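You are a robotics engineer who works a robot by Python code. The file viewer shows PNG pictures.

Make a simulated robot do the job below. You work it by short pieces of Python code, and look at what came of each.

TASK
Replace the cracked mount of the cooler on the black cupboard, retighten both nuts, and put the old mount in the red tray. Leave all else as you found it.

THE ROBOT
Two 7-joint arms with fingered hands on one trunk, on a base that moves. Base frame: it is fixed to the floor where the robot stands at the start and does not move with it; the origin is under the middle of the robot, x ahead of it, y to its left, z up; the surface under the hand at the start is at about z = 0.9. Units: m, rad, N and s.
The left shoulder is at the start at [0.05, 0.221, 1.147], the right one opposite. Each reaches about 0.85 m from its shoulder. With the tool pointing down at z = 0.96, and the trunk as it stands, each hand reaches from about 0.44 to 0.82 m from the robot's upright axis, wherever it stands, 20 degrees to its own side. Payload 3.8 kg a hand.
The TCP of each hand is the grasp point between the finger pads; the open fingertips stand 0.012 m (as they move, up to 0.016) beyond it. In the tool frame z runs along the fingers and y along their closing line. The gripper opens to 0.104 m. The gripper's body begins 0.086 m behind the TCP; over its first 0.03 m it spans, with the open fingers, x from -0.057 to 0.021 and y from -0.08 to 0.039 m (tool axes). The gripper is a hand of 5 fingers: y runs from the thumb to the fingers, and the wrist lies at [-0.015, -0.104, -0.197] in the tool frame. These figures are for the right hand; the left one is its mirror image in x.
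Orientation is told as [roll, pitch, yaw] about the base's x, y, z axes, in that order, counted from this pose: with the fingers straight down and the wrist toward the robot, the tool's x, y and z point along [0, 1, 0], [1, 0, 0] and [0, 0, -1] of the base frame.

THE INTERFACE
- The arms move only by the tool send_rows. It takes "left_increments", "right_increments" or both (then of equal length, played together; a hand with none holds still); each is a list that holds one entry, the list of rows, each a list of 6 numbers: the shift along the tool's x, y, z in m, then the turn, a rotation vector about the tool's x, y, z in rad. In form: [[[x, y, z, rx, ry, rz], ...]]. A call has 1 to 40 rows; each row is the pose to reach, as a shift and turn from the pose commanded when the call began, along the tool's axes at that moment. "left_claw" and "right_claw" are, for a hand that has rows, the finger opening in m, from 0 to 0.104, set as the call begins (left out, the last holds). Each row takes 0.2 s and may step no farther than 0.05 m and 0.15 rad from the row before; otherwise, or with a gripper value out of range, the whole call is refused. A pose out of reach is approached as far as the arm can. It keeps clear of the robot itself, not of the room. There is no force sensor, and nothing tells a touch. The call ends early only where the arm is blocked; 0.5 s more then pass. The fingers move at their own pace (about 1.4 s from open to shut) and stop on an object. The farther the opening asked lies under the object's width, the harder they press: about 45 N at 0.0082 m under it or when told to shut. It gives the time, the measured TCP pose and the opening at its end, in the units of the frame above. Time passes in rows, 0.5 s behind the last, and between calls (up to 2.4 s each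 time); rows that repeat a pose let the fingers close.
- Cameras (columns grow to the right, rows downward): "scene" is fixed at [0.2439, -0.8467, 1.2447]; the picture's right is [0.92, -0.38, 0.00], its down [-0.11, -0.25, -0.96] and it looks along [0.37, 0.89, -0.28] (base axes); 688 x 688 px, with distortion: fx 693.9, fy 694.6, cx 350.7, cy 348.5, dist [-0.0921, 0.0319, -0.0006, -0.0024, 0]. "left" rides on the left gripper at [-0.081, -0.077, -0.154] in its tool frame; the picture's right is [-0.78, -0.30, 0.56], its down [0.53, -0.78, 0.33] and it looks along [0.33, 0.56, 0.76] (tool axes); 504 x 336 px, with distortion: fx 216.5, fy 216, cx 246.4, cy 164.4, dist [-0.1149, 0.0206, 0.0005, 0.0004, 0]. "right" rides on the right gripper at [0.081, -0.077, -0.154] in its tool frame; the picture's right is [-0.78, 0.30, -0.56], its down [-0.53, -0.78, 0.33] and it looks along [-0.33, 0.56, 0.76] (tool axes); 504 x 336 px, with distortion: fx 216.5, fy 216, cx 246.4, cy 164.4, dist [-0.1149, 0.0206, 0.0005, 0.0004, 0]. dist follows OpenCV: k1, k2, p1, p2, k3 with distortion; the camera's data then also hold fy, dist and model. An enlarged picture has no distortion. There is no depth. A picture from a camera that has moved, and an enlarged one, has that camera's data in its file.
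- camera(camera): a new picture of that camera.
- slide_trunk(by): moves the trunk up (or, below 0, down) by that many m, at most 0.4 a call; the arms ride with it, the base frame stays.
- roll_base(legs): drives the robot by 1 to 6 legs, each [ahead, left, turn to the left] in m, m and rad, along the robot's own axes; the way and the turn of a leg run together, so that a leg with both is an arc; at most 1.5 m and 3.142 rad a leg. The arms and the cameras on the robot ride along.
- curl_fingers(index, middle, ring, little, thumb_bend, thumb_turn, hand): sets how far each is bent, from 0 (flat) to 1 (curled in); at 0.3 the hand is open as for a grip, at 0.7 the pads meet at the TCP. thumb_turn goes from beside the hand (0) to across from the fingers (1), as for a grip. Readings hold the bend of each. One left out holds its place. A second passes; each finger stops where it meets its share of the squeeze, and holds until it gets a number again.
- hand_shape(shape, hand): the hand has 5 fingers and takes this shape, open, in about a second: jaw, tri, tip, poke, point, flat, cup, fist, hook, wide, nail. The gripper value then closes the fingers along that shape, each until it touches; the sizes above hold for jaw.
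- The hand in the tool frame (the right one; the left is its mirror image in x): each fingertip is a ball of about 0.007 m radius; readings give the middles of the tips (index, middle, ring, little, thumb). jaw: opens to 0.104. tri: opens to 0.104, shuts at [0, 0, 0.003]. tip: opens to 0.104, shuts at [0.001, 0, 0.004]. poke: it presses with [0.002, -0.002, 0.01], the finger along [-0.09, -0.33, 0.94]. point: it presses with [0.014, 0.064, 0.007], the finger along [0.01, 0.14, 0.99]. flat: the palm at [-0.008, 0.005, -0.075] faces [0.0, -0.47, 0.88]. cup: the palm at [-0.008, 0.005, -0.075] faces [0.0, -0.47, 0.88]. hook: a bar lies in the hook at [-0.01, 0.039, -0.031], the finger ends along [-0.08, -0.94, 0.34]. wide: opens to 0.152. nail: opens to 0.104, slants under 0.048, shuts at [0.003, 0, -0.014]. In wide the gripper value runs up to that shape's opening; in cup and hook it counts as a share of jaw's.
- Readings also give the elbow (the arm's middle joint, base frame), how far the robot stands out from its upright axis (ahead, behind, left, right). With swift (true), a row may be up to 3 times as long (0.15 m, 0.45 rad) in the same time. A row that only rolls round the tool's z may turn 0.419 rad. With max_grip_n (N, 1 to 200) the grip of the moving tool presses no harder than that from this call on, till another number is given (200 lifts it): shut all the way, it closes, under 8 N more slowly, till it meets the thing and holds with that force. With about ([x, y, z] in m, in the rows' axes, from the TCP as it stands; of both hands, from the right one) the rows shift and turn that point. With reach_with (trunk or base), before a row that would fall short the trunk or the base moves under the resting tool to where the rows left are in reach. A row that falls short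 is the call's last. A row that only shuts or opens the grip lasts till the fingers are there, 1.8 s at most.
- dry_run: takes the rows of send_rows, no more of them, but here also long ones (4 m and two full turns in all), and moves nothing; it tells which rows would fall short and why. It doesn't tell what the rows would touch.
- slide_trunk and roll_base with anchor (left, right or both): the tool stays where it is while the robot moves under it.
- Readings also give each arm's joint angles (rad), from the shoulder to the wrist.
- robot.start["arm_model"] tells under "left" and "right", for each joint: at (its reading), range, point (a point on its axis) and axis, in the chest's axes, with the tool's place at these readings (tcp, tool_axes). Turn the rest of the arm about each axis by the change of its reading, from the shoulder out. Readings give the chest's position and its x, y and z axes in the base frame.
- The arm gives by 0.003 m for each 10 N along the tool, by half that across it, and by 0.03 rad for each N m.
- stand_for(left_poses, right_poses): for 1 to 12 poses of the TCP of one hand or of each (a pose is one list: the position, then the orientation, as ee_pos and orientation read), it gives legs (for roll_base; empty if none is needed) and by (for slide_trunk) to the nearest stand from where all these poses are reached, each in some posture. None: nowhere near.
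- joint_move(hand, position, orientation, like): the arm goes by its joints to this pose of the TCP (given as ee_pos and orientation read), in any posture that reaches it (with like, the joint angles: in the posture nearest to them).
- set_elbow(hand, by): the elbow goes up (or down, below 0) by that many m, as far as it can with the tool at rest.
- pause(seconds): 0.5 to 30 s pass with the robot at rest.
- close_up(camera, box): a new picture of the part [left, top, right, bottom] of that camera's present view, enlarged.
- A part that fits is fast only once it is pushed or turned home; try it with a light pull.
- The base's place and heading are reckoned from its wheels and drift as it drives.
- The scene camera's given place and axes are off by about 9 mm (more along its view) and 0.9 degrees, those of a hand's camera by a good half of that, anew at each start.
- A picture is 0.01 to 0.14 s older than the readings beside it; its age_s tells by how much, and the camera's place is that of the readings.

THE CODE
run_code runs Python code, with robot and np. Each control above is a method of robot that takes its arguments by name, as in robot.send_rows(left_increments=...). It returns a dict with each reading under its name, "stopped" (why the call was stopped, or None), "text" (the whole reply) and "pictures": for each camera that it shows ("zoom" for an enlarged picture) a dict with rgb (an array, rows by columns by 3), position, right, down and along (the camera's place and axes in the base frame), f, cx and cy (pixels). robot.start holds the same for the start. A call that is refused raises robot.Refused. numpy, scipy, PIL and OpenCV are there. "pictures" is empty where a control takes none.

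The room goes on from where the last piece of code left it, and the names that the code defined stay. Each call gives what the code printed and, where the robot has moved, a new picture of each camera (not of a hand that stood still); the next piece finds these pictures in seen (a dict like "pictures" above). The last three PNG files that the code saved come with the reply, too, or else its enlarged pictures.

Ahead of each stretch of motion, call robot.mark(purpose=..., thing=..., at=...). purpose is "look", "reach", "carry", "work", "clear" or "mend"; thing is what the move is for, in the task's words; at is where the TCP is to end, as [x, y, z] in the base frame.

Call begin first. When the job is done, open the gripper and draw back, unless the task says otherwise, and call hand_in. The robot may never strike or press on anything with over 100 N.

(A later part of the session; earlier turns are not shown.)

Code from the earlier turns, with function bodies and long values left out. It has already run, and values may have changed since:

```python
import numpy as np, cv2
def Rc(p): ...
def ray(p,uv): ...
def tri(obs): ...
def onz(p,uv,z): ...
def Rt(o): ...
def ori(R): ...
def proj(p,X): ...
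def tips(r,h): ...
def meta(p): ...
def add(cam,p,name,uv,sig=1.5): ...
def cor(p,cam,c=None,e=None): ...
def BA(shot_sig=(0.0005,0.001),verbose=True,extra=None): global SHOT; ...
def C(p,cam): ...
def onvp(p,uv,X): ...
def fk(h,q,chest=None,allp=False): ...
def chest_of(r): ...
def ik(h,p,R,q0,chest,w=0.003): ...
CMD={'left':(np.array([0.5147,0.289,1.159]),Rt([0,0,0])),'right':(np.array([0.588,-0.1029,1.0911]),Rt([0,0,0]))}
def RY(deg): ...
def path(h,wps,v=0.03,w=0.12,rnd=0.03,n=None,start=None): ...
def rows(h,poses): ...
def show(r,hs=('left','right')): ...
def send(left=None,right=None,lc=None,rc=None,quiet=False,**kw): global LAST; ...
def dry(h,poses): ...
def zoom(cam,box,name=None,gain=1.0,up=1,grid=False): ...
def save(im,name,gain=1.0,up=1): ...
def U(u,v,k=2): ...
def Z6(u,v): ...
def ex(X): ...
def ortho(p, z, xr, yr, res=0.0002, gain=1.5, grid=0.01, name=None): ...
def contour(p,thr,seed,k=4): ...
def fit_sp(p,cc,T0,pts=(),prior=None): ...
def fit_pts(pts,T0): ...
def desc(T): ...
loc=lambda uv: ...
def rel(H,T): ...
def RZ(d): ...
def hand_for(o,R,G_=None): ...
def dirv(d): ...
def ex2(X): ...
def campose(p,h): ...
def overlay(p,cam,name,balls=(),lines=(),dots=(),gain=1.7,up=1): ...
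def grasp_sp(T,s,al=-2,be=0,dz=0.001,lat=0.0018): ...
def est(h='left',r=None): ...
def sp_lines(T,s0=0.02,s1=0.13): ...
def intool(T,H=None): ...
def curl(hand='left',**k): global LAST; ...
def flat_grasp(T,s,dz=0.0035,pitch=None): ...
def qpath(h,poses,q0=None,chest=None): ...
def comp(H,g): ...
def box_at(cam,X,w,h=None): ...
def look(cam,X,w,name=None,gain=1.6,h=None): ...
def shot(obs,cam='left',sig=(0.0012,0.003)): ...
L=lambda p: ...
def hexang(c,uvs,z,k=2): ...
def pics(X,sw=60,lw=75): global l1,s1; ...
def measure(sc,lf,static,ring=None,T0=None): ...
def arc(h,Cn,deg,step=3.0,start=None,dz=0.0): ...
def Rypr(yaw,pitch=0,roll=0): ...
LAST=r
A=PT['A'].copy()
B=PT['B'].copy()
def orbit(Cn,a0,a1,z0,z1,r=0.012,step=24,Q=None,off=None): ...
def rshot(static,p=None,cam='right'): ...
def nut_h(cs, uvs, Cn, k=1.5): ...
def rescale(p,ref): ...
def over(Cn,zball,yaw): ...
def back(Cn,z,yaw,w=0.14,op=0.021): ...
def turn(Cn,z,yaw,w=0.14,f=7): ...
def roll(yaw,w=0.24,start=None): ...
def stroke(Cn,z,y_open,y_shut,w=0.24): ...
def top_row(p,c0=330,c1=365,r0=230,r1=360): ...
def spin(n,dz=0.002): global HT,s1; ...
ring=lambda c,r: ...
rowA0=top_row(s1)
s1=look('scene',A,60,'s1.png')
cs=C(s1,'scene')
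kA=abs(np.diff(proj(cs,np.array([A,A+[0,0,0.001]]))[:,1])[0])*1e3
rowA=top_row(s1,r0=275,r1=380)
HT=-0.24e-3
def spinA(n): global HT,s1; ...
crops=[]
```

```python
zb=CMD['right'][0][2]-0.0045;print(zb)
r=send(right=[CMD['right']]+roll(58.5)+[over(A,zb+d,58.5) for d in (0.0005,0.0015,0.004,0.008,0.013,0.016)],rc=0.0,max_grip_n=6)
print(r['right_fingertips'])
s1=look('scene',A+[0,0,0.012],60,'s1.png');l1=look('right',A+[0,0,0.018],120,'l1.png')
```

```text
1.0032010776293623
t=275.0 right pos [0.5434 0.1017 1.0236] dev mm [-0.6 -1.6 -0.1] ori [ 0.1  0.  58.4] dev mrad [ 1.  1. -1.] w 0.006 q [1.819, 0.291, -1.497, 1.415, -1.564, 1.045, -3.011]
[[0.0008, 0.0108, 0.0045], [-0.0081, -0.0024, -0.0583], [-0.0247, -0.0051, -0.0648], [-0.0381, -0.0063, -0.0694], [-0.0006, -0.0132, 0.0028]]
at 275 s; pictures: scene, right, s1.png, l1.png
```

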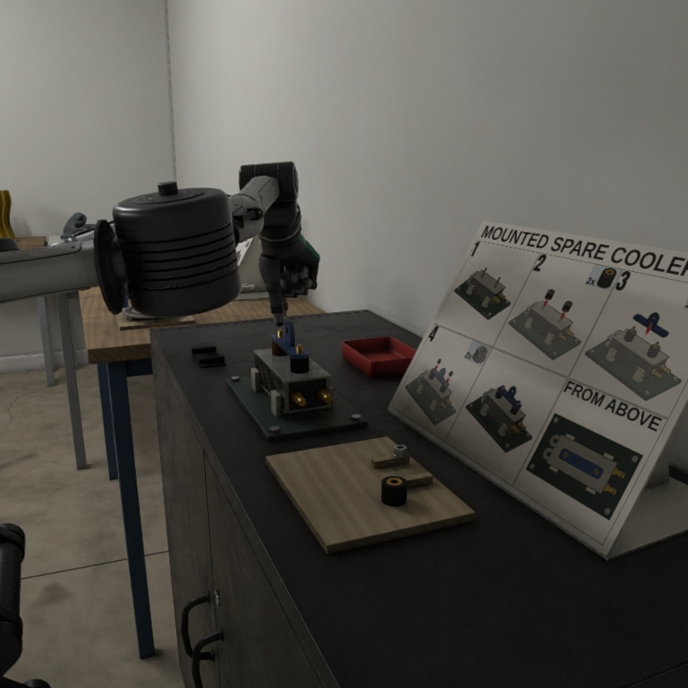

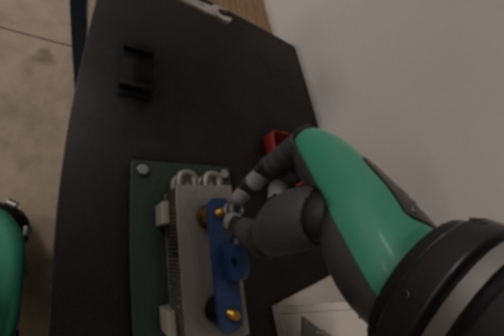

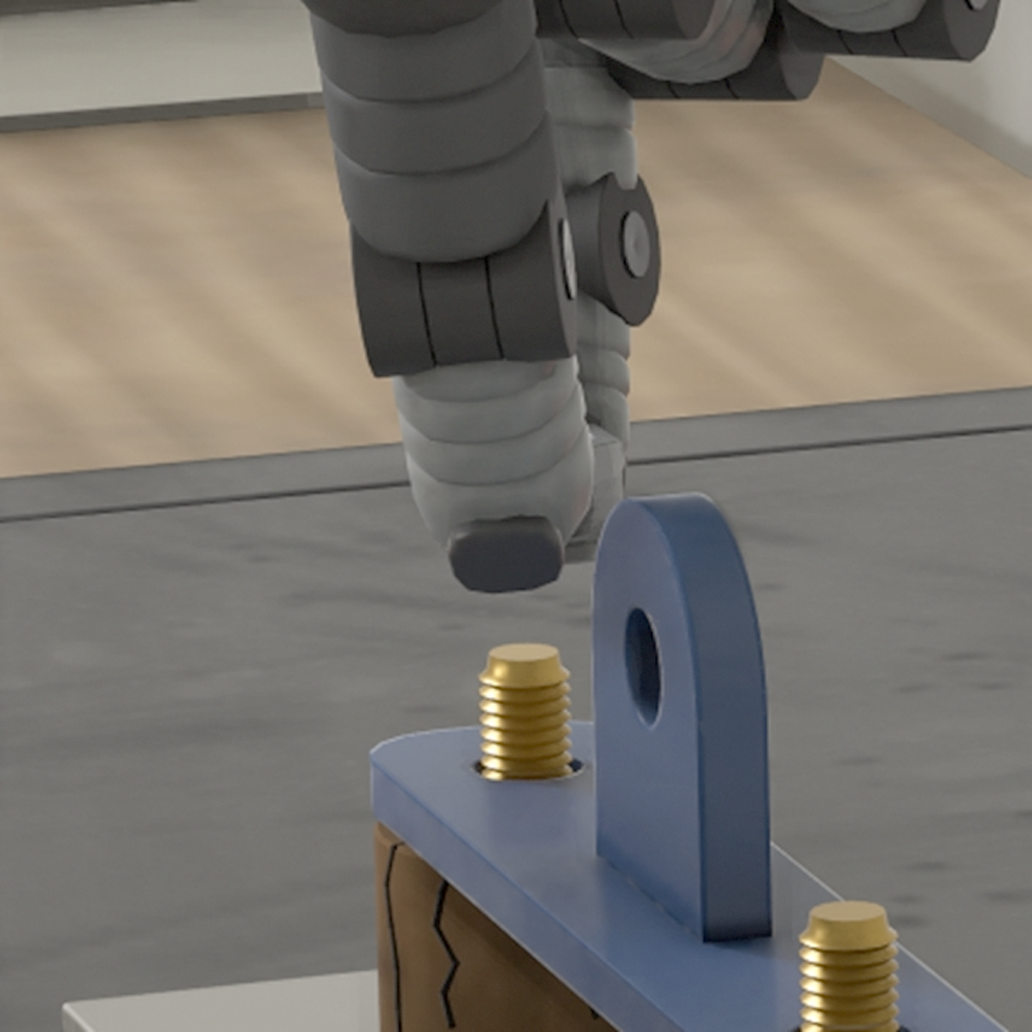

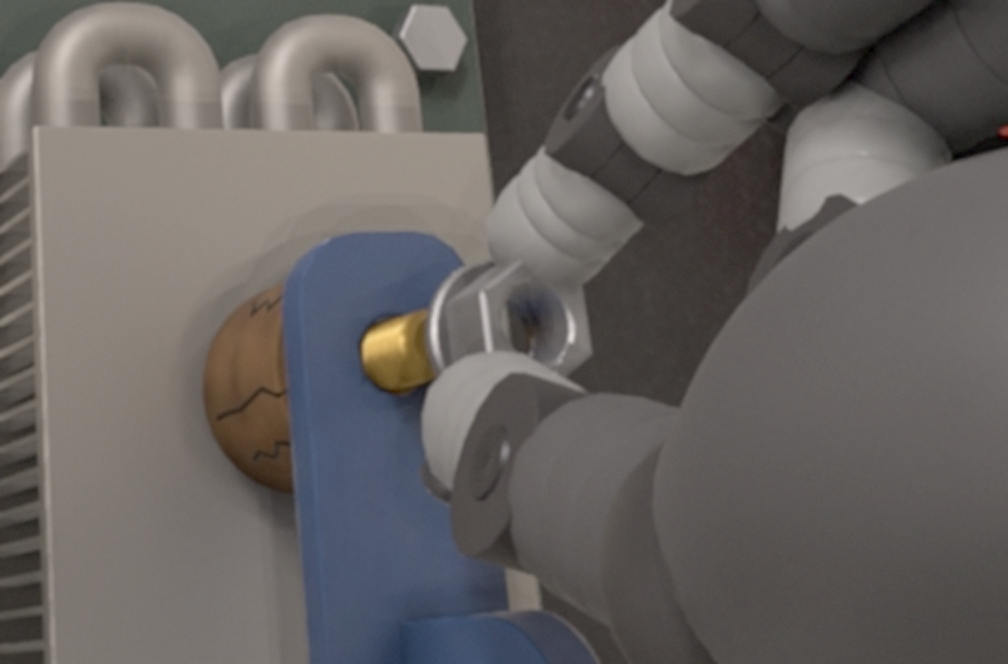

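```python
N2=np.array([0.5605,-0.2055,0.9207])
off=np.array([0.0003,-0.002,0])
robot.mark(purpose='carry',thing='left nut, to the board',at=list(over(N2,0.9283,42)[0]))
ps=path('right',[over(A+[0,-0.005,0],1.045,57),over(B+[0.004,-0.01,0],1.045,52),over(N2-off,0.975,42),over(N2-off,0.9207+0.0076+0.006,42)],v=0.035,rnd=0.025)
print(np.round([x[0] for x in ps],3));d=dry('right',ps)
if 'every row is in reach' in d['text']:
    r=send(right=ps);print(r['right_fingertips'])
    s1=look('scene',N2+[0.01,0,0.008],70,'s1.png');l1=look('right',N2+[0.008,0,0.008],130,'l1.png')
```

```text
[[ 0.544  0.101  1.037]
 [ 0.544  0.083  1.049]
 [ 0.545  0.05   1.049]
 [ 0.546  0.017  1.049]
 [ 0.548 -0.015  1.043]
 [ 0.55  -0.046  1.033]
 [ 0.552 -0.078  1.022]
 [ 0.555 -0.109  1.012]
 [ 0.557 -0.14   1.001]
 [ 0.559 -0.171  0.99 ]
 [ 0.561 -0.198  0.976]
 [ 0.562 -0.203  0.953]
 [ 0.562 -0.203  0.939]]
right hand would fall short: row 7, 8, 9, 10, 11, 12, 13 (row 7: joint 7 at its end (1 is at the shoulder); short by 0.017 m and 0.0 rad; another posture of the arm reaches the last pose; with reach_with the robot looks for a place from which the rows are in reach)
right fingertips at the last pose, as now bent (base frame): [[0.568, -0.195, 0.933], [0.564, -0.211, 0.996], [0.574, -0.226, 1.003], [0.581, -0.235, 1.008], [0.551, -0.213, 0.935]]
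at 275 s; pictures: scene
```

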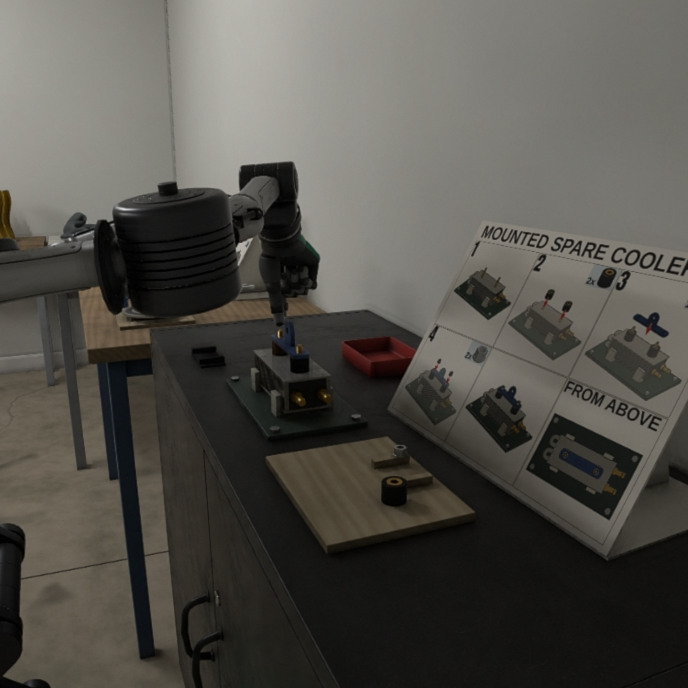

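```python
off=np.array([-0.001,-0.0015,0])
ps=path('right',[over(A+[0,-0.005,0],1.045,52),over(B+[0.004,-0.01,0],1.045,18),over(N2-off,0.975,-46),over(N2-off,0.9207+0.0076+0.006,-52)],v=0.035,w=0.14,rnd=0.025)
print(np.round([x[0] for x in ps],3));d=dry('right',ps)
if 'every row is in reach' in d['text']:
    r=send(right=ps);print(r['right_fingertips'])
    s1=look('scene',N2+[0.01,0,0.008],70,'s1.png');l1=look('right',N2+[0.008,0,0.008],130,'l1.png')
```

```text
[[ 0.544  0.101  1.037]
 [ 0.544  0.089  1.049]
 [ 0.545  0.067  1.049]
 [ 0.545  0.045  1.049]
 [ 0.546  0.023  1.049]
 [ 0.547  0.     1.048]
 [ 0.548 -0.024  1.04 ]
 [ 0.55  -0.05   1.032]
 [ 0.553 -0.075  1.023]
 [ 0.555 -0.101  1.014]
 [ 0.557 -0.126  1.006]
 [ 0.559 -0.151  0.997]
 [ 0.561 -0.177  0.989]
 [ 0.563 -0.199  0.977]
 [ 0.563 -0.204  0.953]
 [ 0.563 -0.204  0.939]]
every row is in reach
right fingertips at the last pose, as now bent (base frame): [[0.569, -0.212, 0.933], [0.554, -0.208, 0.996], [0.539, -0.216, 1.003], [0.529, -0.222, 1.008], [0.553, -0.195, 0.935]]
t=279.4 right pos [ 0.5603 -0.2033  0.94  ] dev mm [-2.6  0.5  1.2] ori [ -0.3   0.  -51.6] dev mrad [-4.  5.  7.] w 0.0096 q [1.876, 0.714, -1.806, 1.747, -2.073, 1.658, -1.211]
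[[0.001, 0.0081, 0.0039], [-0.0081, -0.0024, -0.0583], [-0.0252, -0.0038, -0.0653], [-0.0381, -0.0063, -0.0694], [0.0003, -0.0135, 0.0032]]
at 279 s; pictures: scene, right, s1.png, l1.png
```

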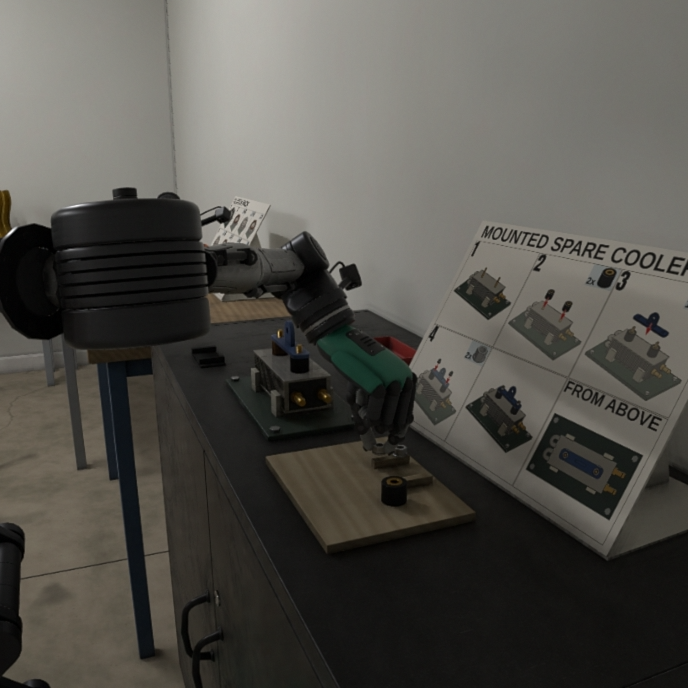

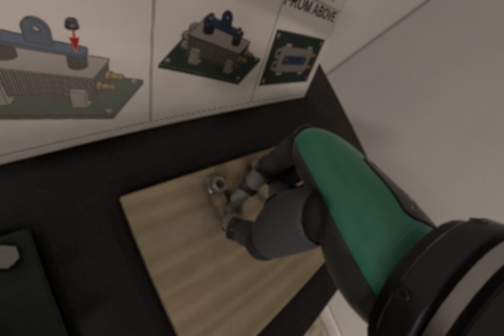

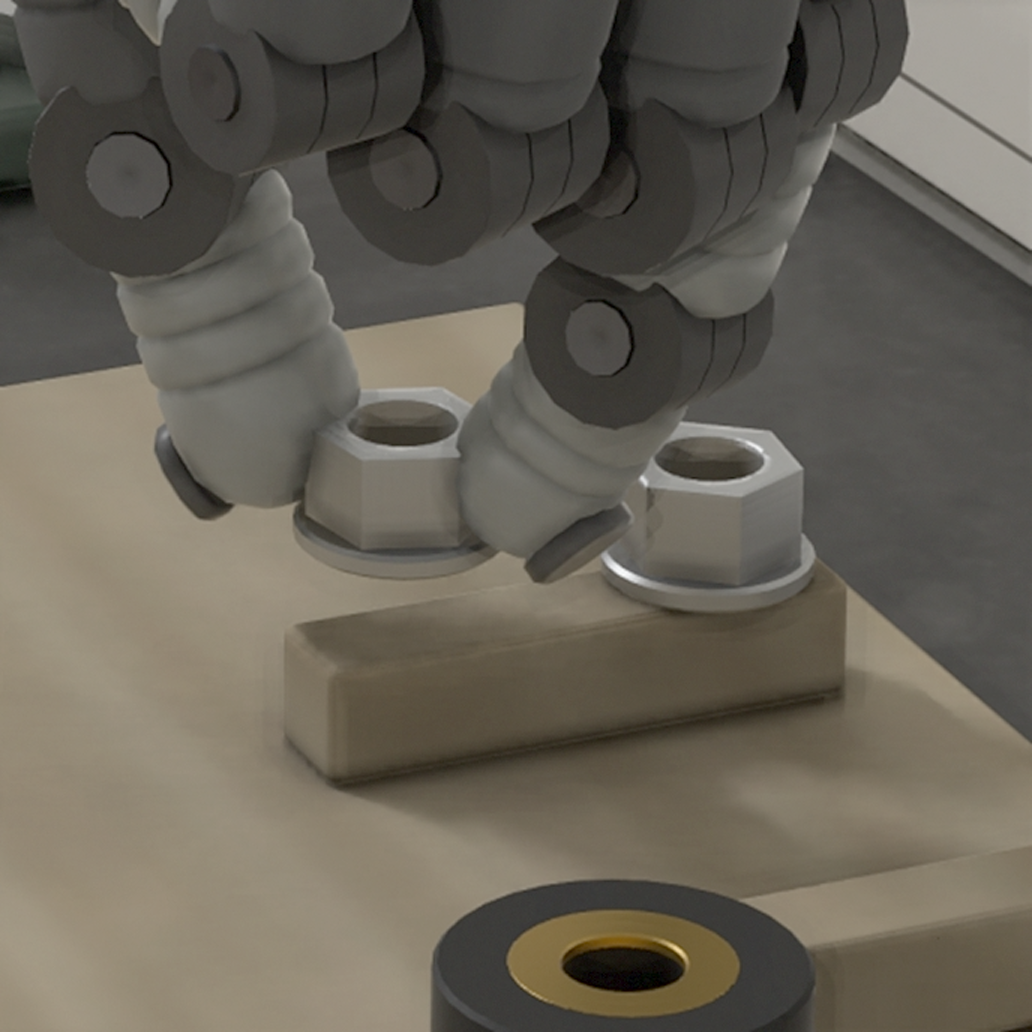

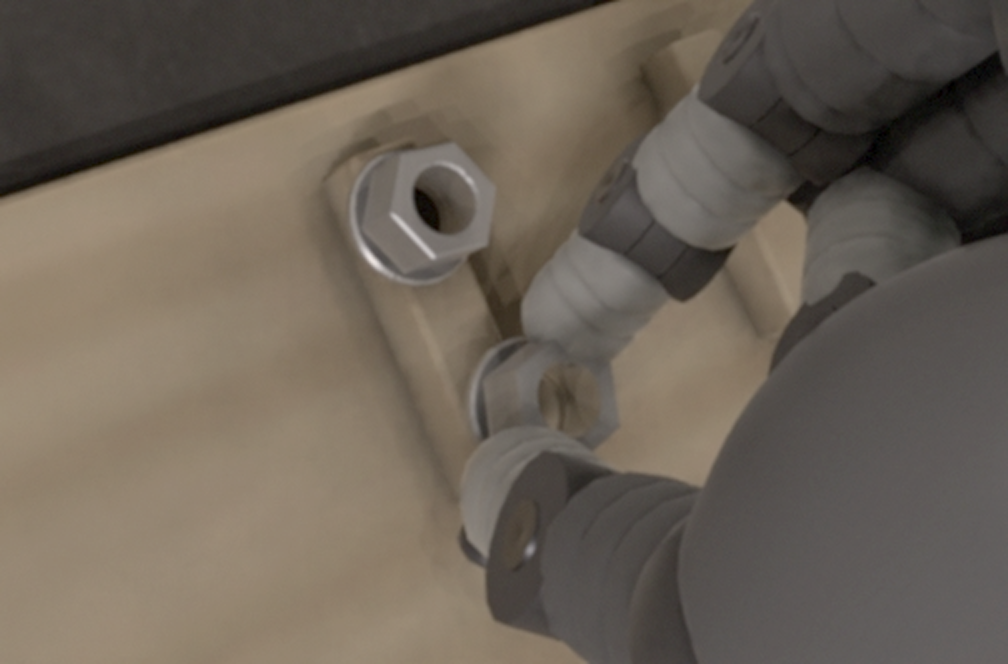

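```python
cs=C(s1,'scene');cr=C(l1,'right')
print('nut1',tri([(cs,U(709,458,1.5)),(cr,U(446,198,2))]))
print('nut2',tri([(cs,U(404,423,1.5)),(cr,U(571,400,2))]))
print(hexang(cs,[(773,431),(802,470),(741,496),(647,487)],0.9302,1.5))
```

```text
nut1 (array([ 0.5864, -0.2042,  0.93  ]), [0.0006, 0.0006])
nut2 (array([ 0.5595, -0.2038,  0.9375]), [0.0009, 0.0009])
[ 0.5881 -0.2077  0.9302] [0.0083 0.0048 0.0048 0.0082]
-8.50833049018781
at 279 s; pictures: none, as the robot has not moved
```

```python
p,Q=CMD['right']
r=send(right=[(p+[0.0005,-0.0008,-0.003],Q),(p+[0.0007,-0.0011,-0.006],Q),(p+[0.0007,-0.0011,-0.0076],Q)])
p,Q=CMD['right']
robot.mark(purpose='clear',thing='left nut, set down on the board',at=list(p+[0,0.02,0.07]))
r=send(right=[(p,Q),(p+[0,0,0.004],Q)]+path('right',[(p+[0,0,0.03],Q),(p+[-0.004,0.03,0.075],RY(-40))],v=0.035,start=(p+[0,0,0.004],Q)),rc=0.021)
r=robot.hand_shape(shape='tri',hand='right');LAST=r;print(r['right_fingertips'],r['right_grip_width'])
s1=look('scene',N2+[0.012,0,0.004],70,'s1.png');l1=look('right',N2+[0.012,0,0.008],100,'l1.png')
```

```text
t=280.2 right pos [ 0.5639 -0.2045  0.9323] dev mm [0.3 0.4 1.1] ori [ -0.3   0.  -51.6] dev mrad [-4.  5.  7.] w 0.0079 q [1.866, 0.712, -1.813, 1.738, -2.082, 1.646, -1.21]
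t=283.2 right pos [ 0.5587 -0.1759  1.0058] dev mm [-0.9 -1.  -0.4] ori [ -0.1  -0.2 -39.9] dev mrad [-4. -2.  2.] w 0.0228 q [1.995, 0.716, -1.751, 1.794, -2.0, 1.651, -1.403]
[[0.0075, 0.0551, 0.0042], [-0.0094, 0.0557, 0.0058], [-0.0248, -0.0071, -0.056], [-0.0367, -0.008, -0.062], [0.001, -0.0573, 0.0026]] 0.0962
at 288 s; pictures: scene, right, s1.png, l1.png
```

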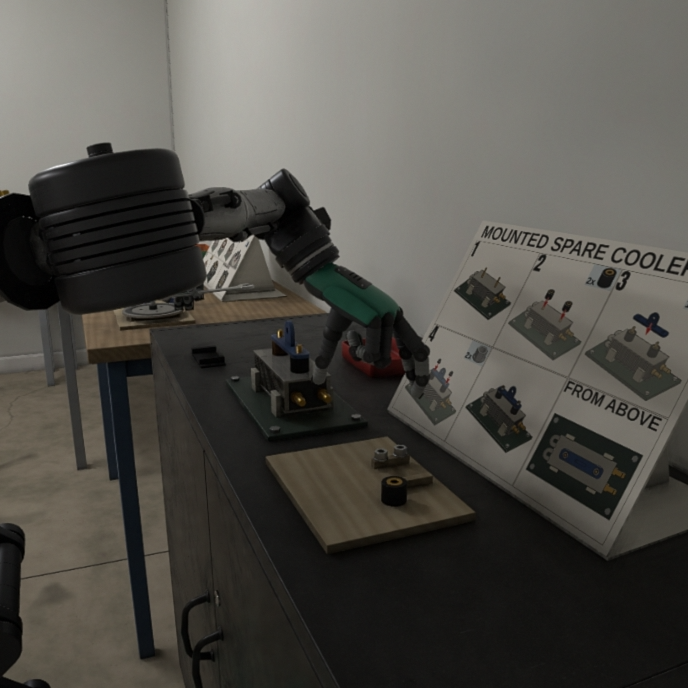

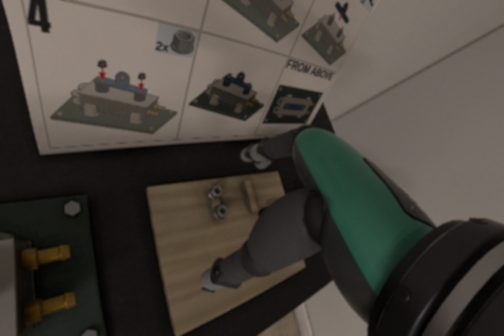

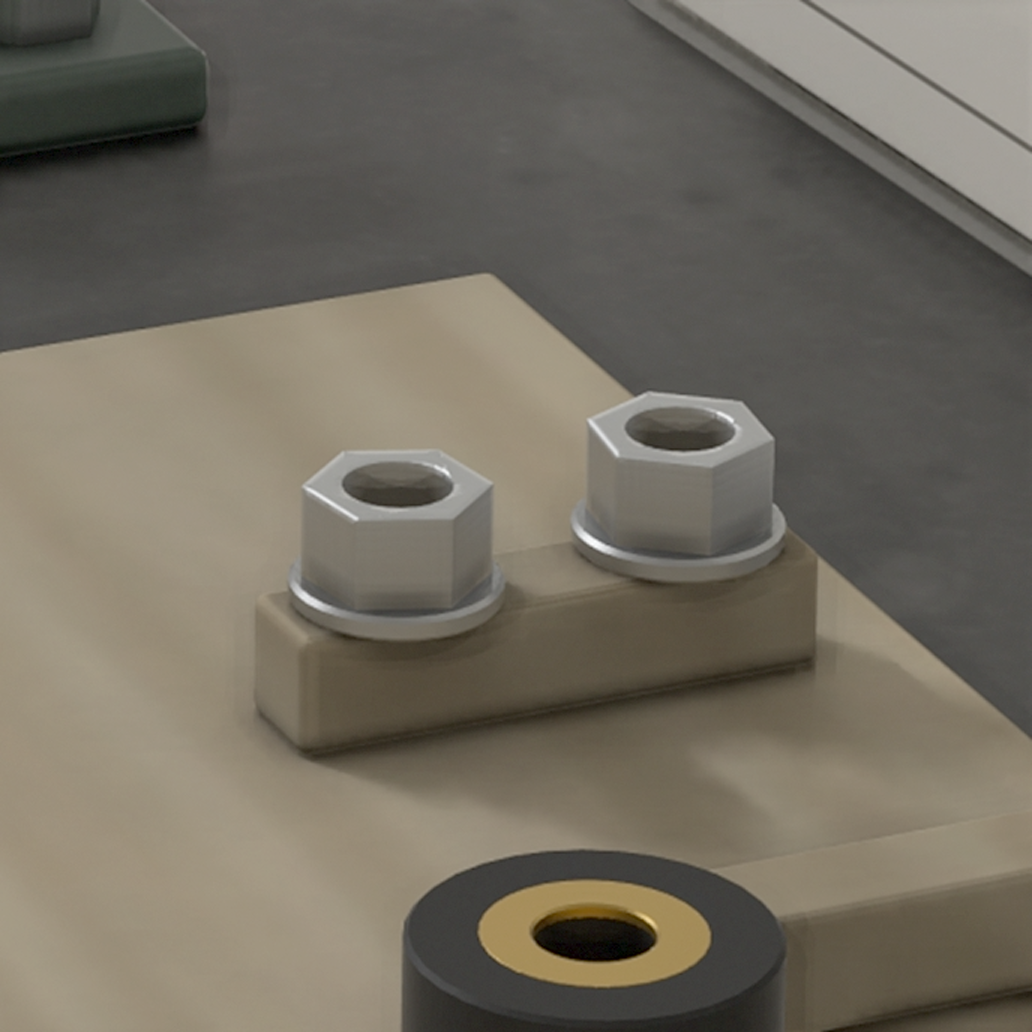

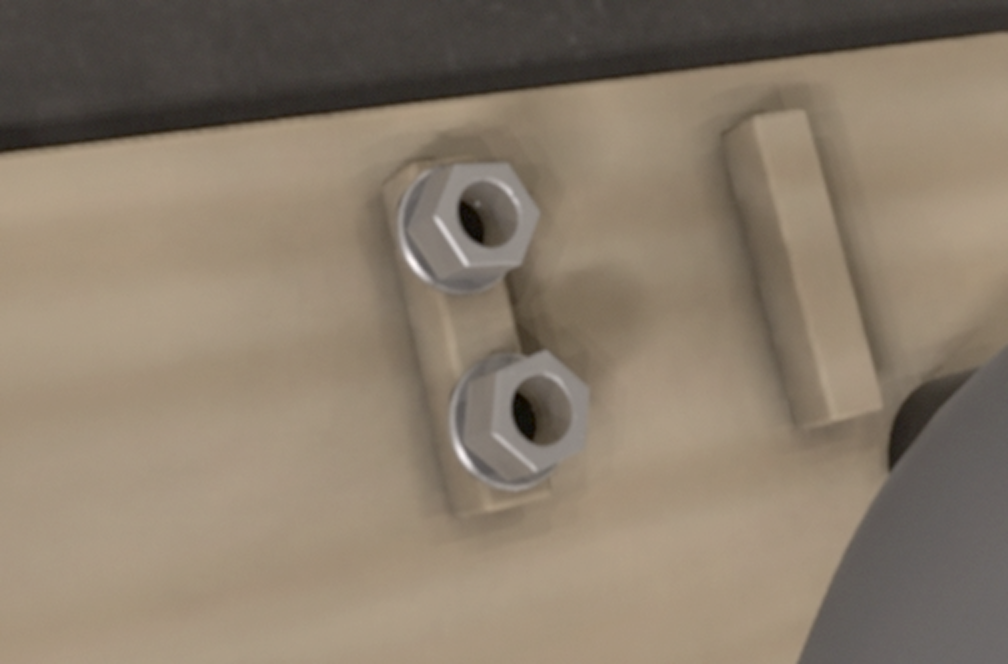

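```python
cs=C(s1,'scene');cr=C(l1,'right')
NUT1=tri([(cs,U(680,428,1.5)),(cr,U(488,213,2))]);NUT2=tri([(cs,U(398,484,1.5)),(cr,U(542,410,2))]);print(NUT1,NUT2)
print(hexang(cs,[(650,392),(741,402),(773,440),(712,468),(618,459),(588,420)],0.930,1.5),hexang(cs,[(343,452),(439,450),(493,482),(454,518),(358,521),(303,487)],0.930,1.5))
LUG=(A+B)/2;LUG[2]=1.008
tgt=over(LUG+[0,0.001,0],1.008,-1.15)
robot.mark(purpose='reach',thing='blue bracket, by its lug',at=list(tgt[0]))
ps=path('right',[over(np.array([0.548,-0.05]),1.05,-18),over(LUG+[0,0.001,0],1.052,-1.15),over(LUG+[0,0.001,0],1.02,-1.15)],v=0.035,w=0.13,rnd=0.025)+[over(LUG+[0,0.001,0],1.012,-1.15),tgt]
print(np.round([x[0] for x in ps],3))
r=send(right=ps,rc=0.022);print(r['right_fingertips'])
s1=look('scene',LUG,70,'s1.png');l1=look('right',LUG,170,'l1.png')
```

```text
(array([ 0.5869, -0.2044,  0.9302]), [0.0001, 0.0001]) (array([ 0.5618, -0.2052,  0.9301]), [0.0001, 0.0001])
[ 0.587  -0.2044  0.93  ] [0.0076 0.0075 0.0074 0.0075 0.0077 0.0074]
[ 0.562 -0.205  0.93 ] [0.0074 0.0074 0.0074 0.0074 0.0075 0.0075]
22.224521218024808 -19.97920343366778
[[ 0.559 -0.162  1.011]
 [ 0.557 -0.137  1.021]
 [ 0.554 -0.107  1.032]
 [ 0.552 -0.077  1.044]
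 [ 0.549 -0.046  1.053]
 [ 0.547 -0.014  1.055]
 [ 0.545  0.018  1.056]
 [ 0.544  0.05   1.055]
 [ 0.543  0.059  1.038]
 [ 0.543  0.059  1.024]
 [ 0.543  0.059  1.016]
 [ 0.543  0.059  1.012]]
t=291.8 right pos [0.5411 0.0576 1.0105] dev mm [-2.  -1.7 -2. ] ori [-0.1  0.  -1.2] dev mrad [-1.  0. -1.] w 0.0222 q [1.948, 0.26, -1.655, 1.613, -1.983, 1.419, -1.723]
[[0.0086, 0.0178, 0.0035], [-0.0094, 0.0178, 0.003], [-0.0248, -0.0071, -0.056], [-0.036, -0.0078, -0.0626], [-0.0002, -0.0185, 0.0032]]
at 292 s; pictures: scene, right, s1.png, l1.png
```

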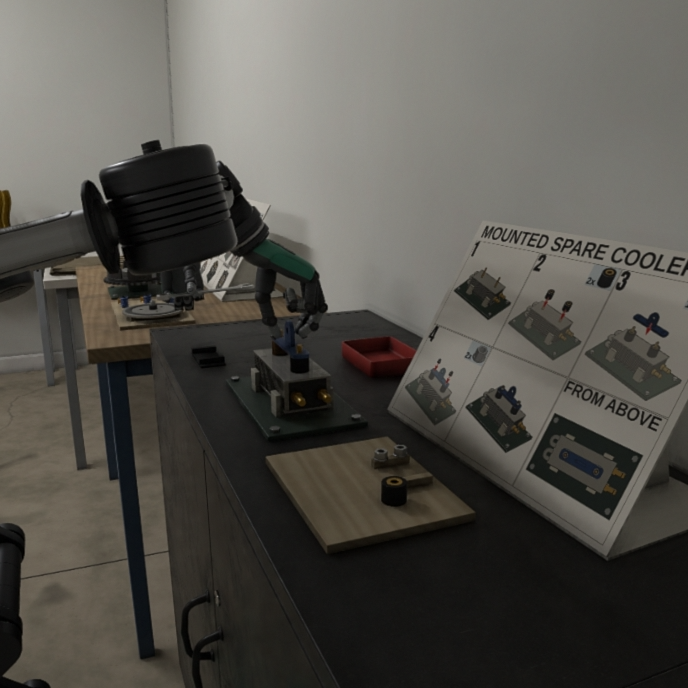

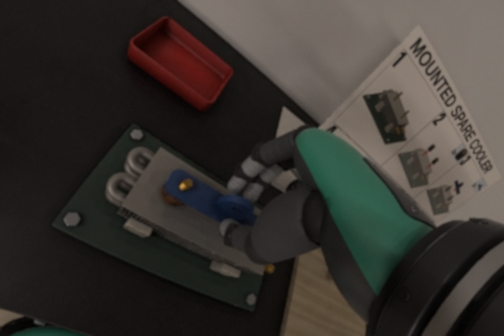

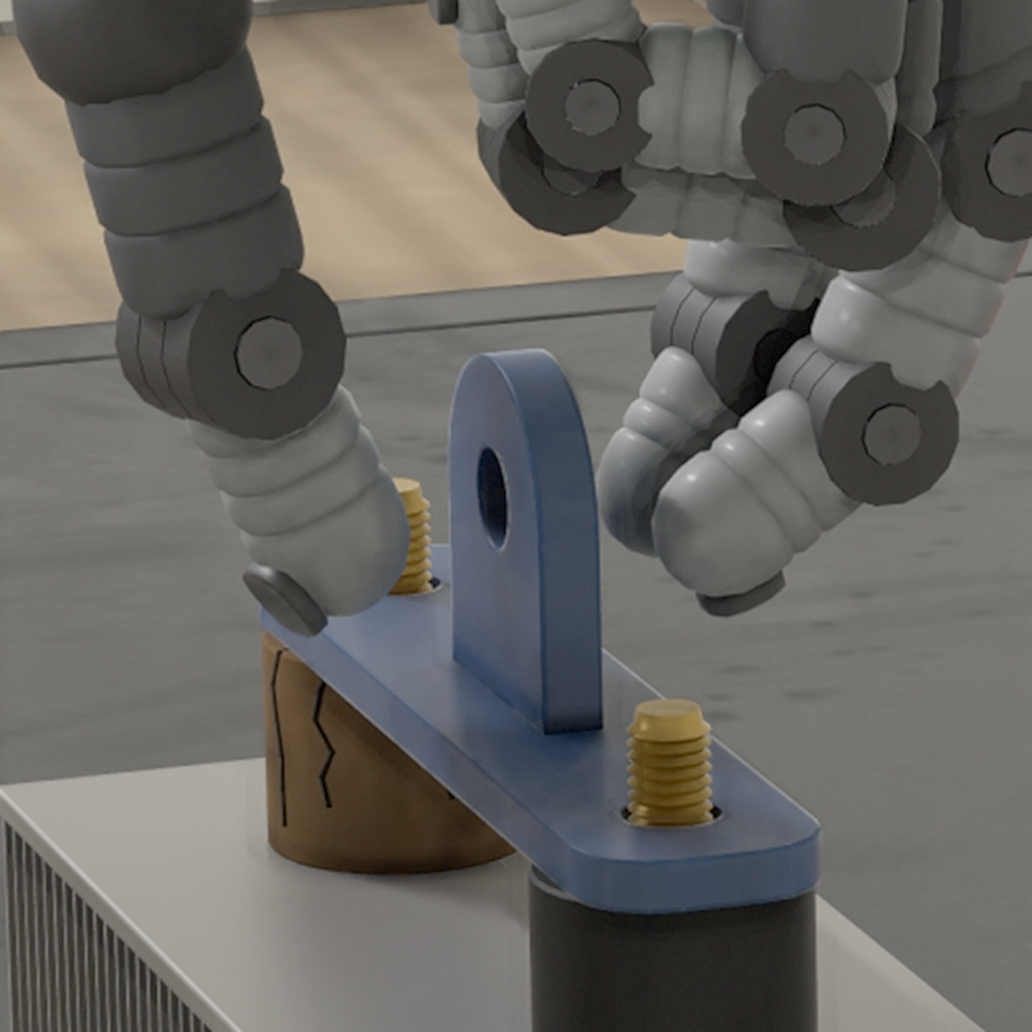

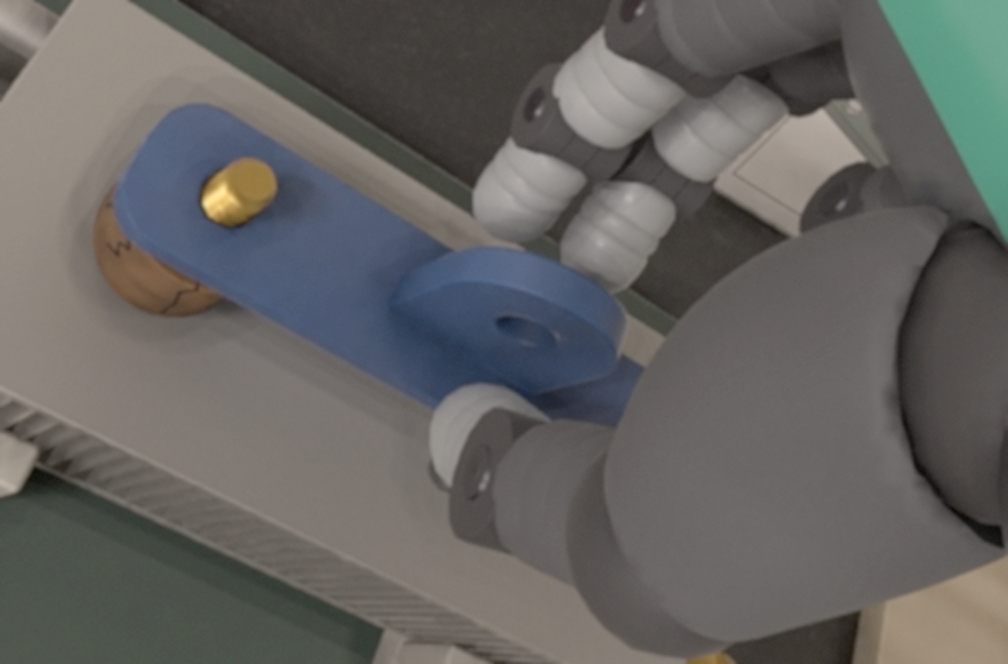

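```python
L0=LUG+[0,0.0012,0]
send(right=[over(L0,1.0108,-1.15)],rc=0.012)
r=send(right=[CMD['right']],rc=0.0,max_grip_n=8);print(r['right_fingertips'])
BR_GRIP=CMD['right']
s1=look('scene',LUG,70,'s1.png');l1=look('right',LUG,170,'l1.png')
```

```text
t=292.5 right pos [0.5415 0.0574 1.016 ] dev mm [-1.6 -2.1  0.7] ori [-0.1  0.  -1.2] dev mrad [-1.  0. -1.] w 0.0143 q [1.951, 0.26, -1.649, 1.609, -1.977, 1.424, -1.728]
t=293.5 right pos [0.5415 0.0574 1.0156] dev mm [-1.6 -2.1  0.3] ori [-0.1  0.  -1.2] dev mrad [-1.  0. -1.] w 0.0045 q [1.951, 0.258, -1.649, 1.609, -1.977, 1.424, -1.728]
[[0.0071, 0.0099, 0.0022], [-0.0083, 0.009, 0.0037], [-0.025, -0.0065, -0.0576], [-0.0363, -0.0081, -0.0626], [-0.0009, -0.0078, 0.0027]]
at 293 s; pictures: scene, right, s1.png, l1.png
```

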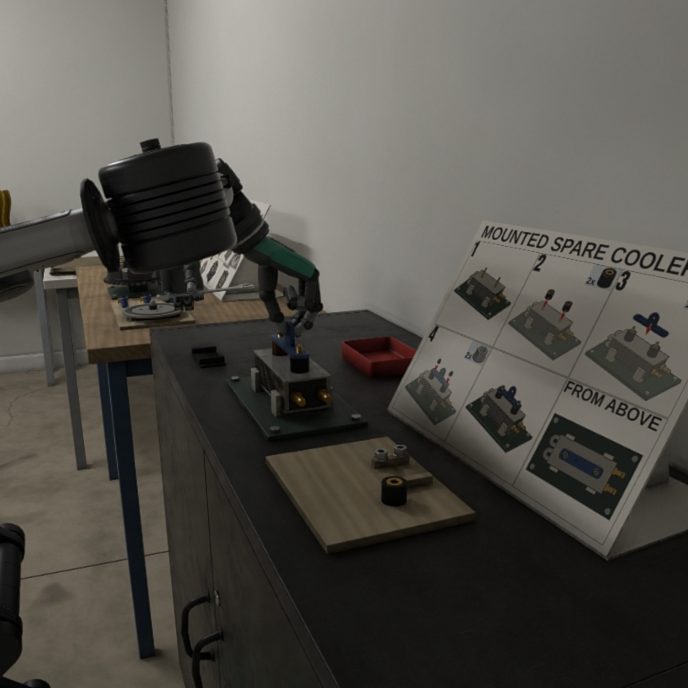

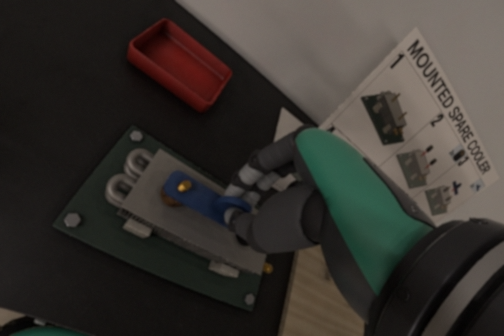

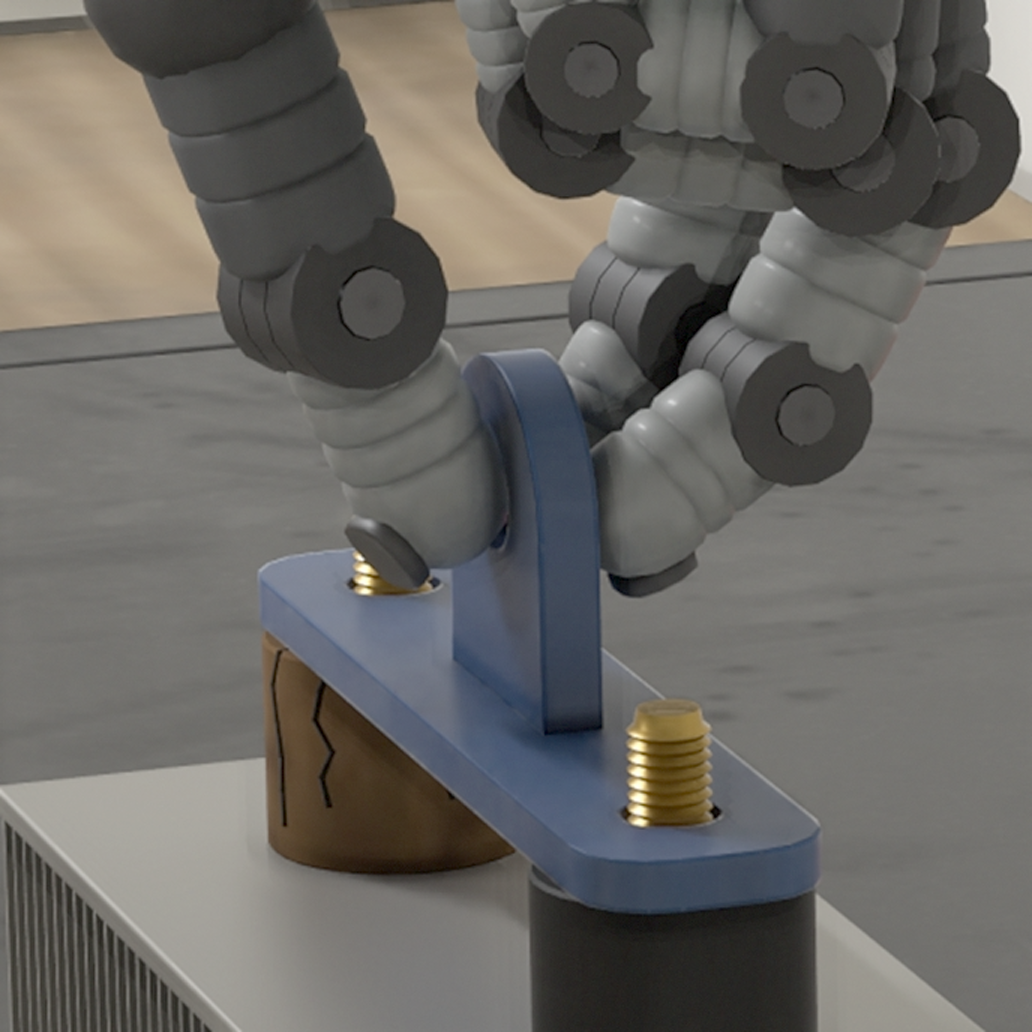

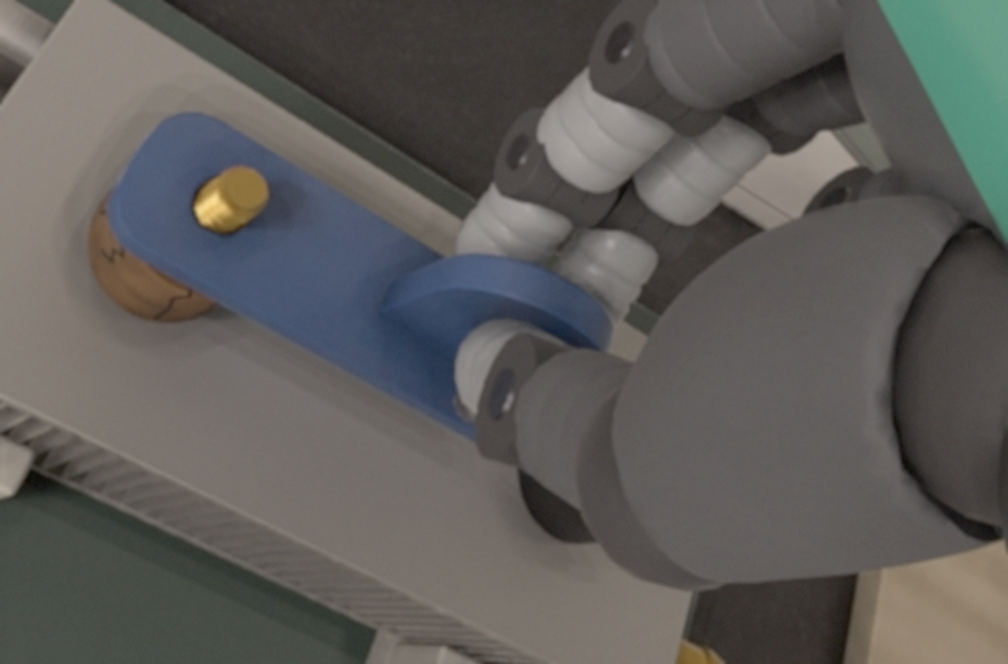

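```python
sBR,lBR=s1,l1
BRP=np.array([0.487,-0.205,0.9102])
robot.mark(purpose='carry',thing='blue bracket, off the studs to the board',at=list(over(BRP,0.9347,-1.15)[0]))
p,Q=CMD['right']
r=send(right=[(p+[0,0,d],Q) for d in (0.002,0.006,0.012,0.019,0.026)]);print(r['right_fingertips'])
s1=look('scene',LUG,70,'s1.png');l1=look('right',LUG+[0,0,0.026],170,'l1.png')
```

```text
t=294.9 right pos [0.5437 0.0586 1.0426] dev mm [ 0.6 -0.9  1.3] ori [-0.1  0.  -1.2] dev mrad [-1.  0. -1.] w 0.0045 q [1.986, 0.251, -1.618, 1.58, -1.937, 1.452, -1.766]
[[0.0071, 0.0099, 0.0022], [-0.0087, 0.0095, 0.004], [-0.0247, -0.0046, -0.0648], [-0.0371, -0.0055, -0.0704], [-0.0009, -0.0078, 0.0027]]
at 295 s; pictures: scene, right, s1.png, l1.png
```

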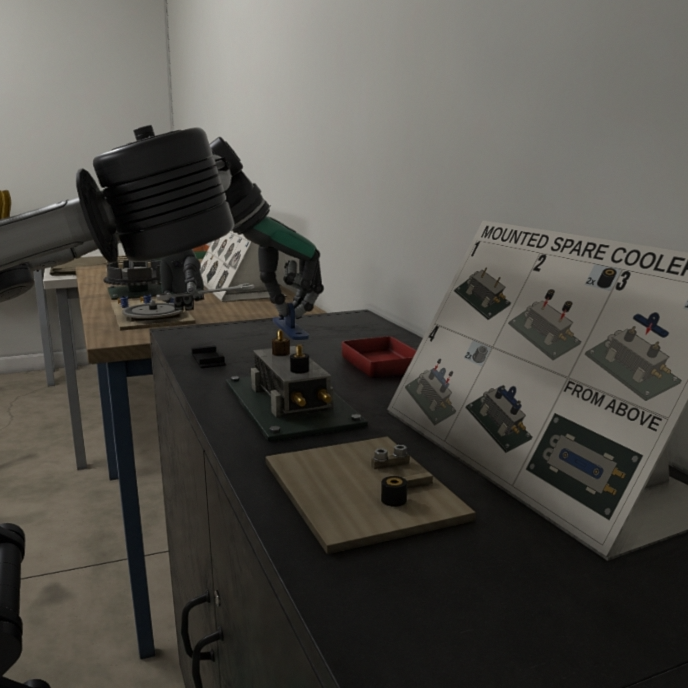

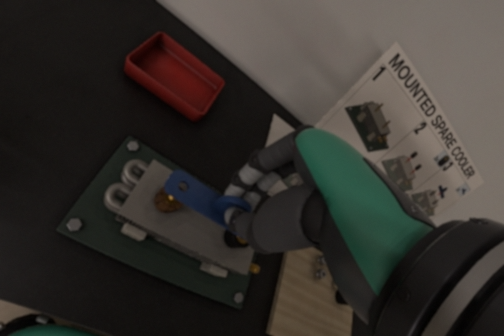

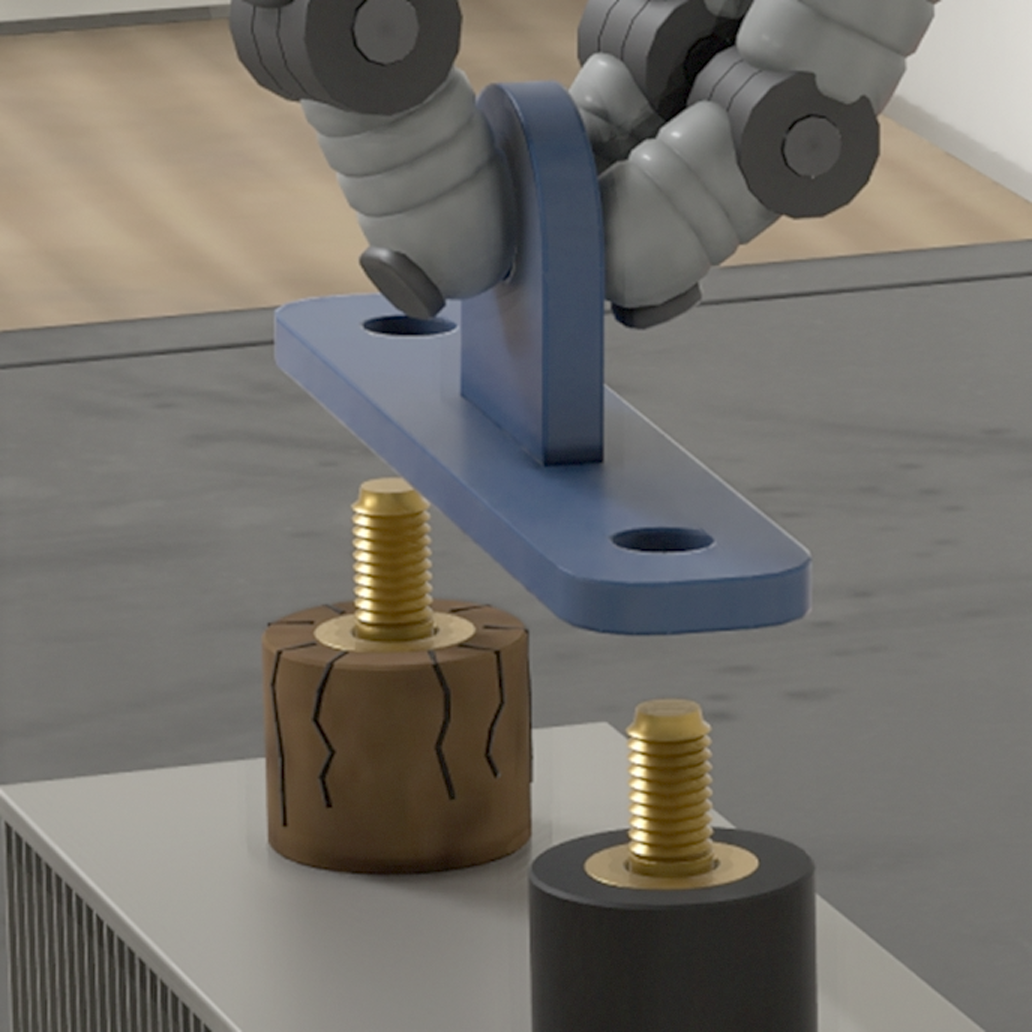

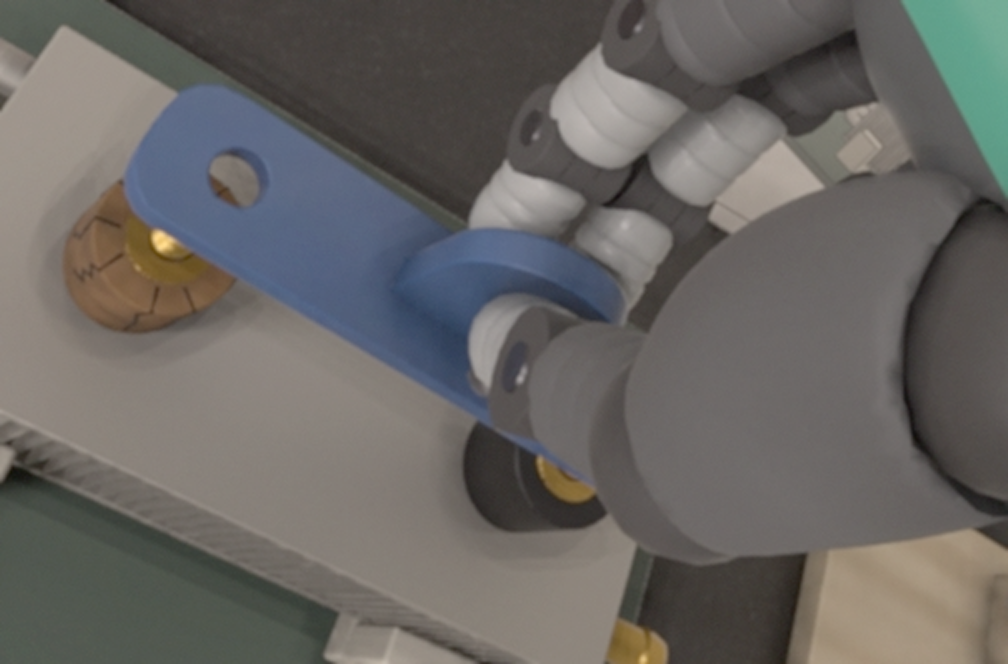

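```python
ps=path('right',[over(np.array([0.515,-0.06]),1.04,-1.15),over(BRP,0.975,-1.15),over(BRP,0.945,-1.15)],v=0.035,rnd=0.03)+[over(BRP,0.939,-1.15),over(BRP,0.9358,-1.15),over(BRP,0.9345,-1.15)]
print(np.round([x[0] for x in ps],3));d=dry('right',ps)
if 'every row is in reach' in d['text']:
    r=send(right=ps);print(r['right_fingertips'])
    s1=look('scene',BRP+[0,0,0.015],110,'s1.png');l1=look('right',BRP+[0,0,0.02],170,'l1.png')
```

```text
[[ 0.54   0.046  1.042]
 [ 0.534  0.019  1.042]
 [ 0.527 -0.013  1.043]
 [ 0.52  -0.045  1.043]
 [ 0.513 -0.076  1.037]
 [ 0.508 -0.106  1.024]
 [ 0.502 -0.135  1.011]
 [ 0.496 -0.165  0.997]
 [ 0.49  -0.194  0.984]
 [ 0.488 -0.205  0.963]
 [ 0.488 -0.205  0.949]
 [ 0.488 -0.205  0.943]
 [ 0.488 -0.205  0.94 ]
 [ 0.488 -0.205  0.939]]
every row is in reach
right fingertips at the last pose, as now bent (base frame): [[0.496, -0.197, 0.936], [0.496, -0.214, 0.935], [0.482, -0.23, 1.004], [0.481, -0.242, 1.009], [0.479, -0.205, 0.936]]
t=297.9 right pos [ 0.4885 -0.205   0.938 ] dev mm [ 0.1 -0.2 -1. ] ori [ 0.1 -0.1 -1.2] dev mrad [ 1. -2. -1.] w 0.0045 q [1.88, 1.189, -1.773, 2.218, -2.145, 1.199, -1.963]
[[0.0071, 0.0099, 0.0022], [-0.0088, 0.0076, 0.0031], [-0.0242, -0.004, -0.0651], [-0.0375, -0.0063, -0.0702], [-0.0009, -0.0078, 0.0027]]
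at 298 s; pictures: scene, right, s1.png, l1.png
```

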